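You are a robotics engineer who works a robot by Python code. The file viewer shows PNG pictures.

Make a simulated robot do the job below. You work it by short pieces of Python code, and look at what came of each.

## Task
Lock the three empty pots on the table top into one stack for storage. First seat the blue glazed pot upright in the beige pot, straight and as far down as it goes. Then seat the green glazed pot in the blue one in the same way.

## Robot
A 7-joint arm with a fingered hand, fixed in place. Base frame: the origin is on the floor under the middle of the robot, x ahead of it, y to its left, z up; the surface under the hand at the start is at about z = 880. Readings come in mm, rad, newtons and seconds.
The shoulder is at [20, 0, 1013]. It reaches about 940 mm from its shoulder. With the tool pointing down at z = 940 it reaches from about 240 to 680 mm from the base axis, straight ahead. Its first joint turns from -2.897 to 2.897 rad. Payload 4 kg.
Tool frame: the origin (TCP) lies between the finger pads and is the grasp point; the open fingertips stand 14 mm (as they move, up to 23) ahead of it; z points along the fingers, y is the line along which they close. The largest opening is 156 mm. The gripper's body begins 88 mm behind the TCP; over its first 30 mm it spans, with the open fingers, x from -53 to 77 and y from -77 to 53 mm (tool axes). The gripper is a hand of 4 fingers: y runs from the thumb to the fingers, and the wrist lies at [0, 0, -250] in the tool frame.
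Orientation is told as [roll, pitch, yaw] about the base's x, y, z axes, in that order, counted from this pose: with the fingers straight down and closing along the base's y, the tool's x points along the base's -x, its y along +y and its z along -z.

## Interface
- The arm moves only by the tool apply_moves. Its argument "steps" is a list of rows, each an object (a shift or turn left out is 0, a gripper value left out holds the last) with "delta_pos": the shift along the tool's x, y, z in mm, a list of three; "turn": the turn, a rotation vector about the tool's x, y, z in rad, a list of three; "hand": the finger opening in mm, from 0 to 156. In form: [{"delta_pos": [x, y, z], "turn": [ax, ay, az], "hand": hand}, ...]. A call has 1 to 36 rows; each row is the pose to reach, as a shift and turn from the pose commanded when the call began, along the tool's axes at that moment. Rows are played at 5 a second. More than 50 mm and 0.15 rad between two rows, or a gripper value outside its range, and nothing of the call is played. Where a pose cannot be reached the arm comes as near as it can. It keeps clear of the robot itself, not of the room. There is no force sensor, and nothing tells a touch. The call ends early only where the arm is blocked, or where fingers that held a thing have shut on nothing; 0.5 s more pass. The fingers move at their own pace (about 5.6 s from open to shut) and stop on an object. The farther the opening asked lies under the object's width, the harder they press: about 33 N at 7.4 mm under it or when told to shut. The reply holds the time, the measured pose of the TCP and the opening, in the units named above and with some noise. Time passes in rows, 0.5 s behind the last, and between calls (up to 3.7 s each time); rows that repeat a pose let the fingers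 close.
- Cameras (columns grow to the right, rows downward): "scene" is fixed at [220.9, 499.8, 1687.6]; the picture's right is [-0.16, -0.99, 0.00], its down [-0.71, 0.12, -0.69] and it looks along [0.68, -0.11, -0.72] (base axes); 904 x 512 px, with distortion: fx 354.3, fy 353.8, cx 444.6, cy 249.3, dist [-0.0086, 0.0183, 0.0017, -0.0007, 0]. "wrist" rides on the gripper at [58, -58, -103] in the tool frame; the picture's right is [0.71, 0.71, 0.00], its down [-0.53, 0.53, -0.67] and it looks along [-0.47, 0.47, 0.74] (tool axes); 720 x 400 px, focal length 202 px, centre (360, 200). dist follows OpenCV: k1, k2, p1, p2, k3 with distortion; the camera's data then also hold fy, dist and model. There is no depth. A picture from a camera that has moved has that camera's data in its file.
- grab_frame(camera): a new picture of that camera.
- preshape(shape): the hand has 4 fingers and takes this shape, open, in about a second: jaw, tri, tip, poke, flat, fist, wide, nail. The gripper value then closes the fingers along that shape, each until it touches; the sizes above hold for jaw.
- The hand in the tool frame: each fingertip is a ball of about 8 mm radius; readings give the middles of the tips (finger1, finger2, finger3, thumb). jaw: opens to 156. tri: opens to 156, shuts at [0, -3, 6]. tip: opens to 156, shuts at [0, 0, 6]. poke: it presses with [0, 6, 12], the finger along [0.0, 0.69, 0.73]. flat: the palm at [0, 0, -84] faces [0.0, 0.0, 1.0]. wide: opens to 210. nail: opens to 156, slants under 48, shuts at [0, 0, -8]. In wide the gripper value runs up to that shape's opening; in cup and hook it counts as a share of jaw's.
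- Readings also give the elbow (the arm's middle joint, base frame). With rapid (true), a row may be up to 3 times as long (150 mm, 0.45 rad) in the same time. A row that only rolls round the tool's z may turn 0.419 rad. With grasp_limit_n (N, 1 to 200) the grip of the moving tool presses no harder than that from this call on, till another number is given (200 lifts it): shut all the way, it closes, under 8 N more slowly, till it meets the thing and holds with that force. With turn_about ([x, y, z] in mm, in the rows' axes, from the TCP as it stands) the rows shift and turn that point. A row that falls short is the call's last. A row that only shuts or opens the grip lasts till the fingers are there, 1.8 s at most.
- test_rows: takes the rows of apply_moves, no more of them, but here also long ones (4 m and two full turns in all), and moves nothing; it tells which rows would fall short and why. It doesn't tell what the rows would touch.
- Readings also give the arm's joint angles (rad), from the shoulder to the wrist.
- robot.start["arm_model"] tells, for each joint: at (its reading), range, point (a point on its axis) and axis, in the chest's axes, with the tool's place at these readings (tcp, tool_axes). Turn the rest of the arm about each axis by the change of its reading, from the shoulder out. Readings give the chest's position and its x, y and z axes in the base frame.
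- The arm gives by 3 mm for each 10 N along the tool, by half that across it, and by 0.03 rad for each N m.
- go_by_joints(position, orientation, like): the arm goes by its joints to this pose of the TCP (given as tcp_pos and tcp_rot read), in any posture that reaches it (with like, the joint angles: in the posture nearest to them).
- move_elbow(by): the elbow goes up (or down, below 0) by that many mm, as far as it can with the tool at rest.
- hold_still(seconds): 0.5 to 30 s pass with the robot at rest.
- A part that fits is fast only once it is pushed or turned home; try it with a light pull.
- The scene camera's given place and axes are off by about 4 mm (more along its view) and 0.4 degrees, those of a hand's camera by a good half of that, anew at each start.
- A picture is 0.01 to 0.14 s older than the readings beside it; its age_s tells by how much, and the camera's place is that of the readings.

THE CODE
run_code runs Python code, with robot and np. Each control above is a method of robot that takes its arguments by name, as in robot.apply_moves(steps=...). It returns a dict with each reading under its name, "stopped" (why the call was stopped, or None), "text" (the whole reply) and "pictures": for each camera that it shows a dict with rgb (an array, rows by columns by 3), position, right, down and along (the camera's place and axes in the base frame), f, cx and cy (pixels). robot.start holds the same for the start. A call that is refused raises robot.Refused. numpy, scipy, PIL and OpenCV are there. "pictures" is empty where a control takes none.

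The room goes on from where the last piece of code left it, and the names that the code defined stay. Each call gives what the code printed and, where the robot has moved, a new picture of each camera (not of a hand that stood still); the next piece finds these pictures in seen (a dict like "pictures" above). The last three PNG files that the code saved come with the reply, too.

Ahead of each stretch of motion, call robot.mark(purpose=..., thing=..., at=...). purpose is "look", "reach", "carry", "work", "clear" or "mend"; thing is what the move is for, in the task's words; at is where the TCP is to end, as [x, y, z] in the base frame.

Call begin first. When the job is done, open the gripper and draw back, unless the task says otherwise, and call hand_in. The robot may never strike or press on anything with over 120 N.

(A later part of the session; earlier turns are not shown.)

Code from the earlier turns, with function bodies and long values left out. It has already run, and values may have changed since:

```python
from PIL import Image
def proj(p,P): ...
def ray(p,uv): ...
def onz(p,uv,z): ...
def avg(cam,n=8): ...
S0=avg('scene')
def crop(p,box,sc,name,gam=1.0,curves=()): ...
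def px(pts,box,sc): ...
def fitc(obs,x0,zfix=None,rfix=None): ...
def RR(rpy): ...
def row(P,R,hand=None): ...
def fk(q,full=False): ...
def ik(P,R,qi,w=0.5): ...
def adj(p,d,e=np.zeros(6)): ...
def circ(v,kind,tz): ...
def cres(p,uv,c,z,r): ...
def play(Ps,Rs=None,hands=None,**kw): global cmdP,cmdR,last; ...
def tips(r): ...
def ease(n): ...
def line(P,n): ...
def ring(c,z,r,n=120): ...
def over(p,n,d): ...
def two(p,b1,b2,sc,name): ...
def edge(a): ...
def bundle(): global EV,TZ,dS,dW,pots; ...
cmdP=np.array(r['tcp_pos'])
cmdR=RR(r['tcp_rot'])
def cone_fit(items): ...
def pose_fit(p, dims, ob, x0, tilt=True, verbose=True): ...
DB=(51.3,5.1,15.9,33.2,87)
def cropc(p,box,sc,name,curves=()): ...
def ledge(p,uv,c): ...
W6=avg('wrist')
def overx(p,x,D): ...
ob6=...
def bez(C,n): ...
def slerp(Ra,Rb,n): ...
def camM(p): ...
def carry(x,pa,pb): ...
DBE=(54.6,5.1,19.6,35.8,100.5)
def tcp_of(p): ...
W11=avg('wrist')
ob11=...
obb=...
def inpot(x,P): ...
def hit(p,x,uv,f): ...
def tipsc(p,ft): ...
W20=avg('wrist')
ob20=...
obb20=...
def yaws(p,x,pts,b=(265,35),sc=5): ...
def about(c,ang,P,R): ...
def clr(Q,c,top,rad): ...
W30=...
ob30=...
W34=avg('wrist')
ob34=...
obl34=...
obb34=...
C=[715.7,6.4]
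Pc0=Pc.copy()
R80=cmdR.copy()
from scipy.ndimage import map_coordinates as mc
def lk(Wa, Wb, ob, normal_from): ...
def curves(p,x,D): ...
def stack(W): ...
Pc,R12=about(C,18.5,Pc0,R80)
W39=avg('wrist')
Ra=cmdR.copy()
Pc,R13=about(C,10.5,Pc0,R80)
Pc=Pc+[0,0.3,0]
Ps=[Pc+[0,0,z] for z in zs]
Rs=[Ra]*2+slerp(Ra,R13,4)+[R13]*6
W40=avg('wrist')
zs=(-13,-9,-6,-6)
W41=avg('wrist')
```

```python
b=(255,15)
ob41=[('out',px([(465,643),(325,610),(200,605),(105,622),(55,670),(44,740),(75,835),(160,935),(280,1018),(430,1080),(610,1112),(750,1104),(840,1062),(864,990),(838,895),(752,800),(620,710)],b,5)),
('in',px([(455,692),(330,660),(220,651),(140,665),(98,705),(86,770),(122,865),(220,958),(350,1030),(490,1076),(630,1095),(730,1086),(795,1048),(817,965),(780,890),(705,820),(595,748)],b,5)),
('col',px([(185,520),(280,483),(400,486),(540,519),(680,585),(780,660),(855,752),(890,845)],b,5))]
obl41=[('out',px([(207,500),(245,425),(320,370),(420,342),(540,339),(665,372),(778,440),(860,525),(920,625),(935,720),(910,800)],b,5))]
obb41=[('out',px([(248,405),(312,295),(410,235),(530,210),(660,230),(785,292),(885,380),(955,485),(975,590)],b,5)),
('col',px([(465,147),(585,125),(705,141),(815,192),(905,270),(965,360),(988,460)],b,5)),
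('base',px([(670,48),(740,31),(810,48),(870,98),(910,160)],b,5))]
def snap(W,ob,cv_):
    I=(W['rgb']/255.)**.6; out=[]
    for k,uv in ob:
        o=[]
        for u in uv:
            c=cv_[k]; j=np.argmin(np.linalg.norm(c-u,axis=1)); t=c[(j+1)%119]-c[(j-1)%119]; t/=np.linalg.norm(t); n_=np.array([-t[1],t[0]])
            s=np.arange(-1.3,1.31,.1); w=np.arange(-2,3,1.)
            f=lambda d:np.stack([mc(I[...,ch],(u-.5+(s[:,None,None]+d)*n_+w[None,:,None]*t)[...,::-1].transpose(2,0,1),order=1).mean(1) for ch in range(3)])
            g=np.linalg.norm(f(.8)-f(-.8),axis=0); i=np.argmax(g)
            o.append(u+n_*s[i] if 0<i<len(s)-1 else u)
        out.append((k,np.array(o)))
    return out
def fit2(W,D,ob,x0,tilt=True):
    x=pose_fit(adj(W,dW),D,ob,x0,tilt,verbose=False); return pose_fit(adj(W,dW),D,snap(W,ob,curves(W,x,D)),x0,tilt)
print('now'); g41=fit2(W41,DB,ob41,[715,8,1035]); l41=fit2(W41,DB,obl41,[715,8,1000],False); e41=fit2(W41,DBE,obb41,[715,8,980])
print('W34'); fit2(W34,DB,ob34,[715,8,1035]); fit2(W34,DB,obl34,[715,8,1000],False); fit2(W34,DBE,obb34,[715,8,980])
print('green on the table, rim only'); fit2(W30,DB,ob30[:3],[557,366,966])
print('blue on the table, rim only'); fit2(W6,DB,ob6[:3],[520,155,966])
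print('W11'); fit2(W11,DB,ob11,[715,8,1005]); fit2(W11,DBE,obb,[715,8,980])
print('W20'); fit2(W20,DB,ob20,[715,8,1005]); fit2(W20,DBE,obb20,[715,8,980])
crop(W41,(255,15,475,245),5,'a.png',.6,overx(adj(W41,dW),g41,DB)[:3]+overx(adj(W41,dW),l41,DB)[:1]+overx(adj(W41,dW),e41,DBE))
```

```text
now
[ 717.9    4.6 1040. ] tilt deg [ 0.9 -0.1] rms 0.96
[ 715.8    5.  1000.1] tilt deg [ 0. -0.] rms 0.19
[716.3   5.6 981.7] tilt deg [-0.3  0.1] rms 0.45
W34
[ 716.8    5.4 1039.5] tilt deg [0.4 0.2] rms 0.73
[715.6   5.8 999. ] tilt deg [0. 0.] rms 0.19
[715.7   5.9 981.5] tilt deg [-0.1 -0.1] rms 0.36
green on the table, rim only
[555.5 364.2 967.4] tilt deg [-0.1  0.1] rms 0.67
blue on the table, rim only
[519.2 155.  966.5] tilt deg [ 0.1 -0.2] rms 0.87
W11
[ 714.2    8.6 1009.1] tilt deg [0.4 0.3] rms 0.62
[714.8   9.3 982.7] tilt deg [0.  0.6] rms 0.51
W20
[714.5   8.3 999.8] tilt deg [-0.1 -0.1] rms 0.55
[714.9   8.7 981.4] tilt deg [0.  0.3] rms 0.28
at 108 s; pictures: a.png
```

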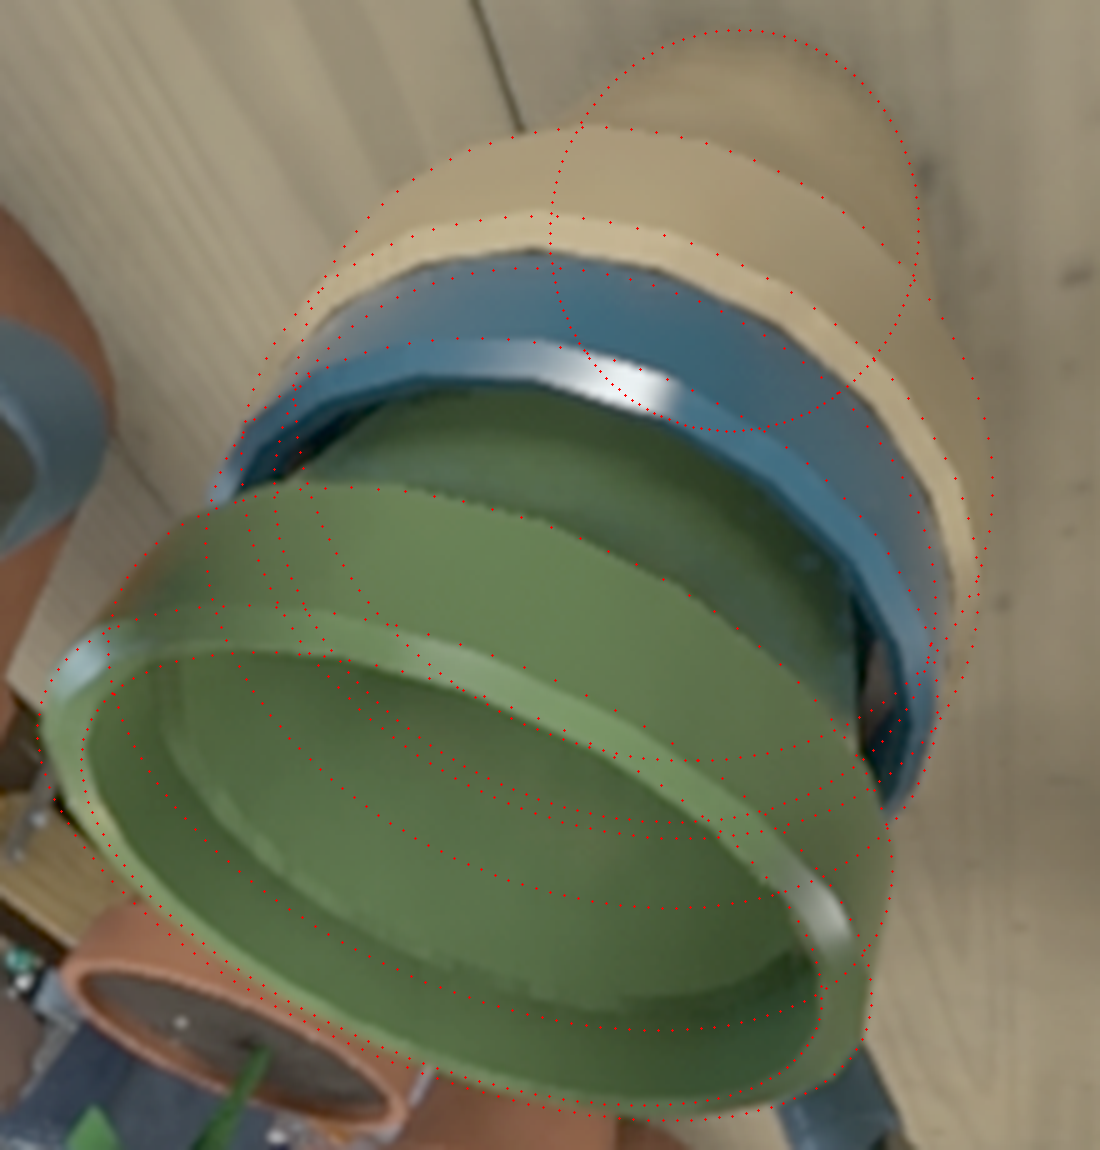

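```python
P=cmdP+[-95,-35,125]
robot.mark(purpose='clear',thing='green glazed pot',at=P.round().tolist())
n=10
Ps=bez([cmdP,cmdP-50*cmdR[:,2],cmdP-105*cmdR[:,2],P],n)
t=robot.test_rows(steps=[row(a,cmdR) for a in Ps])['text']; print(t)
if t.startswith('every row'):
    r=play(Ps,hands=[150]*n)
    W42=avg('wrist'); S42=avg('scene')
    crop(W42,(260,10,460,190),5,'a.png',.6,overx(adj(W42,dW),g41,DB)[:2])
    crop(S42,(560,230,660,330),10,'b.png',.7)
    a=S0['rgb'].astype(float); c=S42['rgb'].astype(float); c*=np.median(a[250:450,250:440]/np.maximum(c[250:450,250:440],1))
    Image.fromarray(np.clip(abs(a-c)*4,0,255).astype(np.uint8)).save('c.png')
```

```text
every row is in reach
fingertips at the last pose, as now bent (base frame): [[518.0, -69.0, 1111.0], [592.0, 37.0, 1146.0], [706.0, 11.0, 1211.0], [646.0, -89.0, 1146.0]]
time_s: 110.5
tcp_pos: [615.4, -26.9, 1151.9]
tcp_rot: [0.006, -0.455, 0.407]
grip_width: 148.4
shape: tip
fingertips: [[114.4, -0.3, -10.6], [0.1, 83.0, 6.3], [-114.2, -0.3, -11.5], [0.2, -83.3, 6.2]]
joint angles: [0.929, 0.688, 1.449, 1.159, 2.496, -1.36, 1.447]
elbow: [176.1, -148.1, 1261.4]
joints allow a turn about the tool's z of: [1.745, -4.538]
chest position: [-0.5, -1.0, 1013.0]
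chest axes: [[1.0, 0.0, 0.0], [0.0, 1.0, 0.0], [0.0, 0.0, 1.0]]
cmd [ 615.7  -27.8 1152. ]
tips base [[516.9, -69.8, 1111.1], [584.8, 50.3, 1146.6], [705.1, 11.4, 1212.4], [650.9, -102.3, 1145.8]]
at 110 s; pictures: scene, wrist, a.png, b.png, c.png
```

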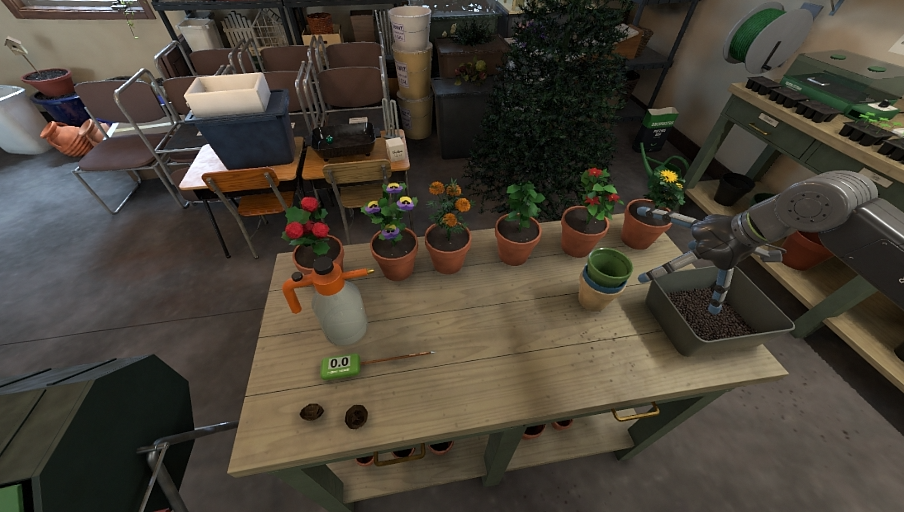

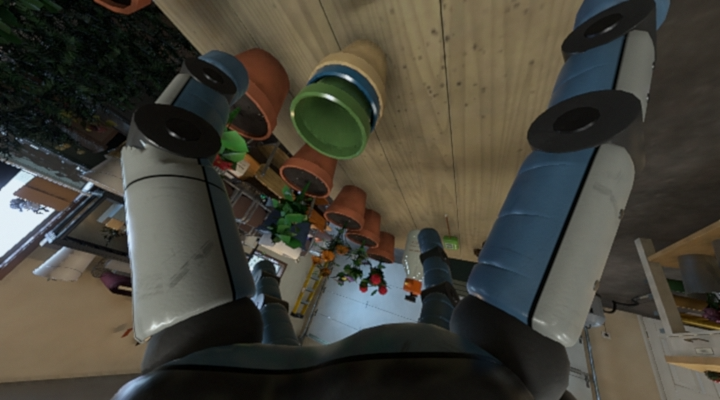

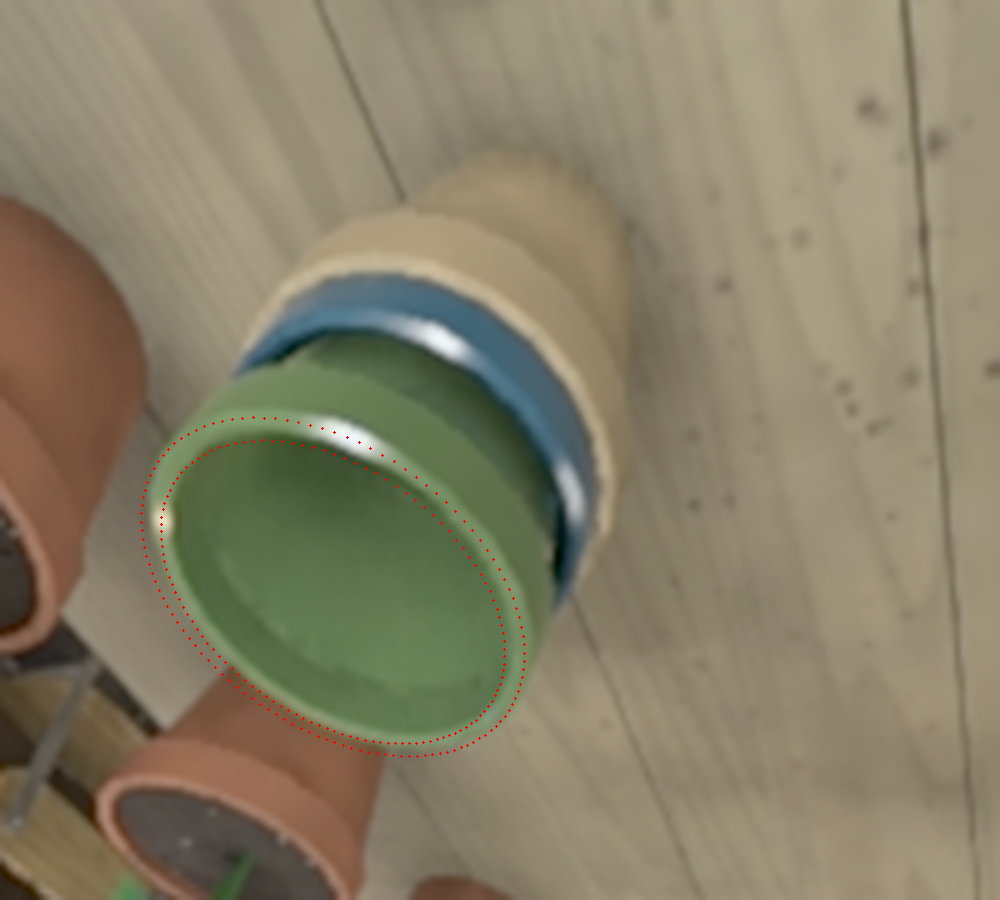

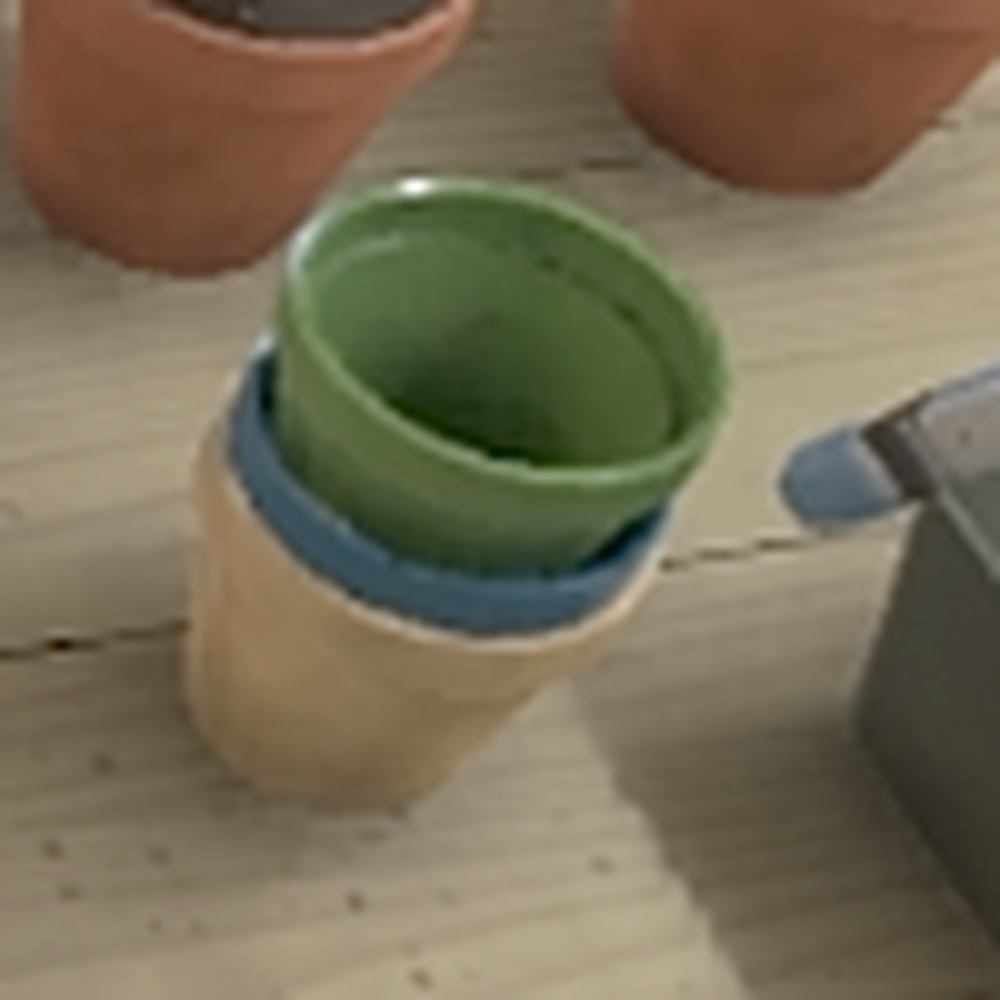

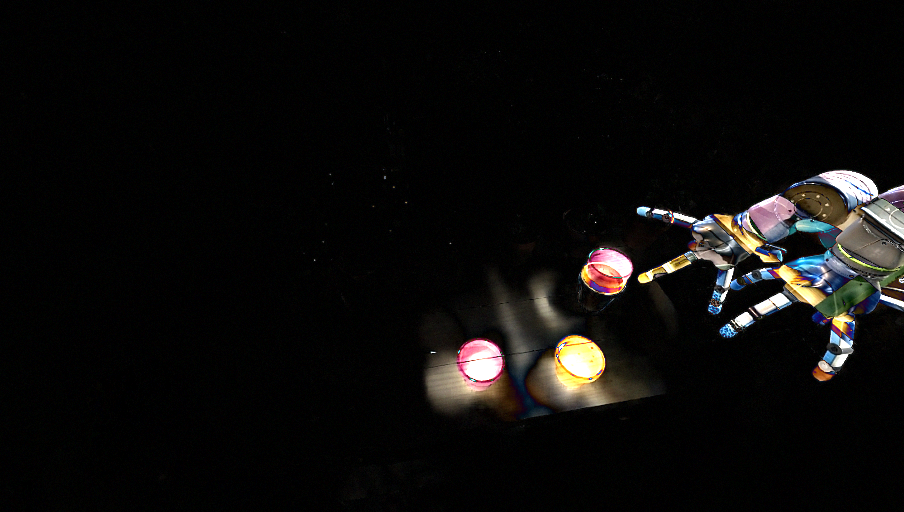

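Request:
hand_in()

```text
Handed in.
```

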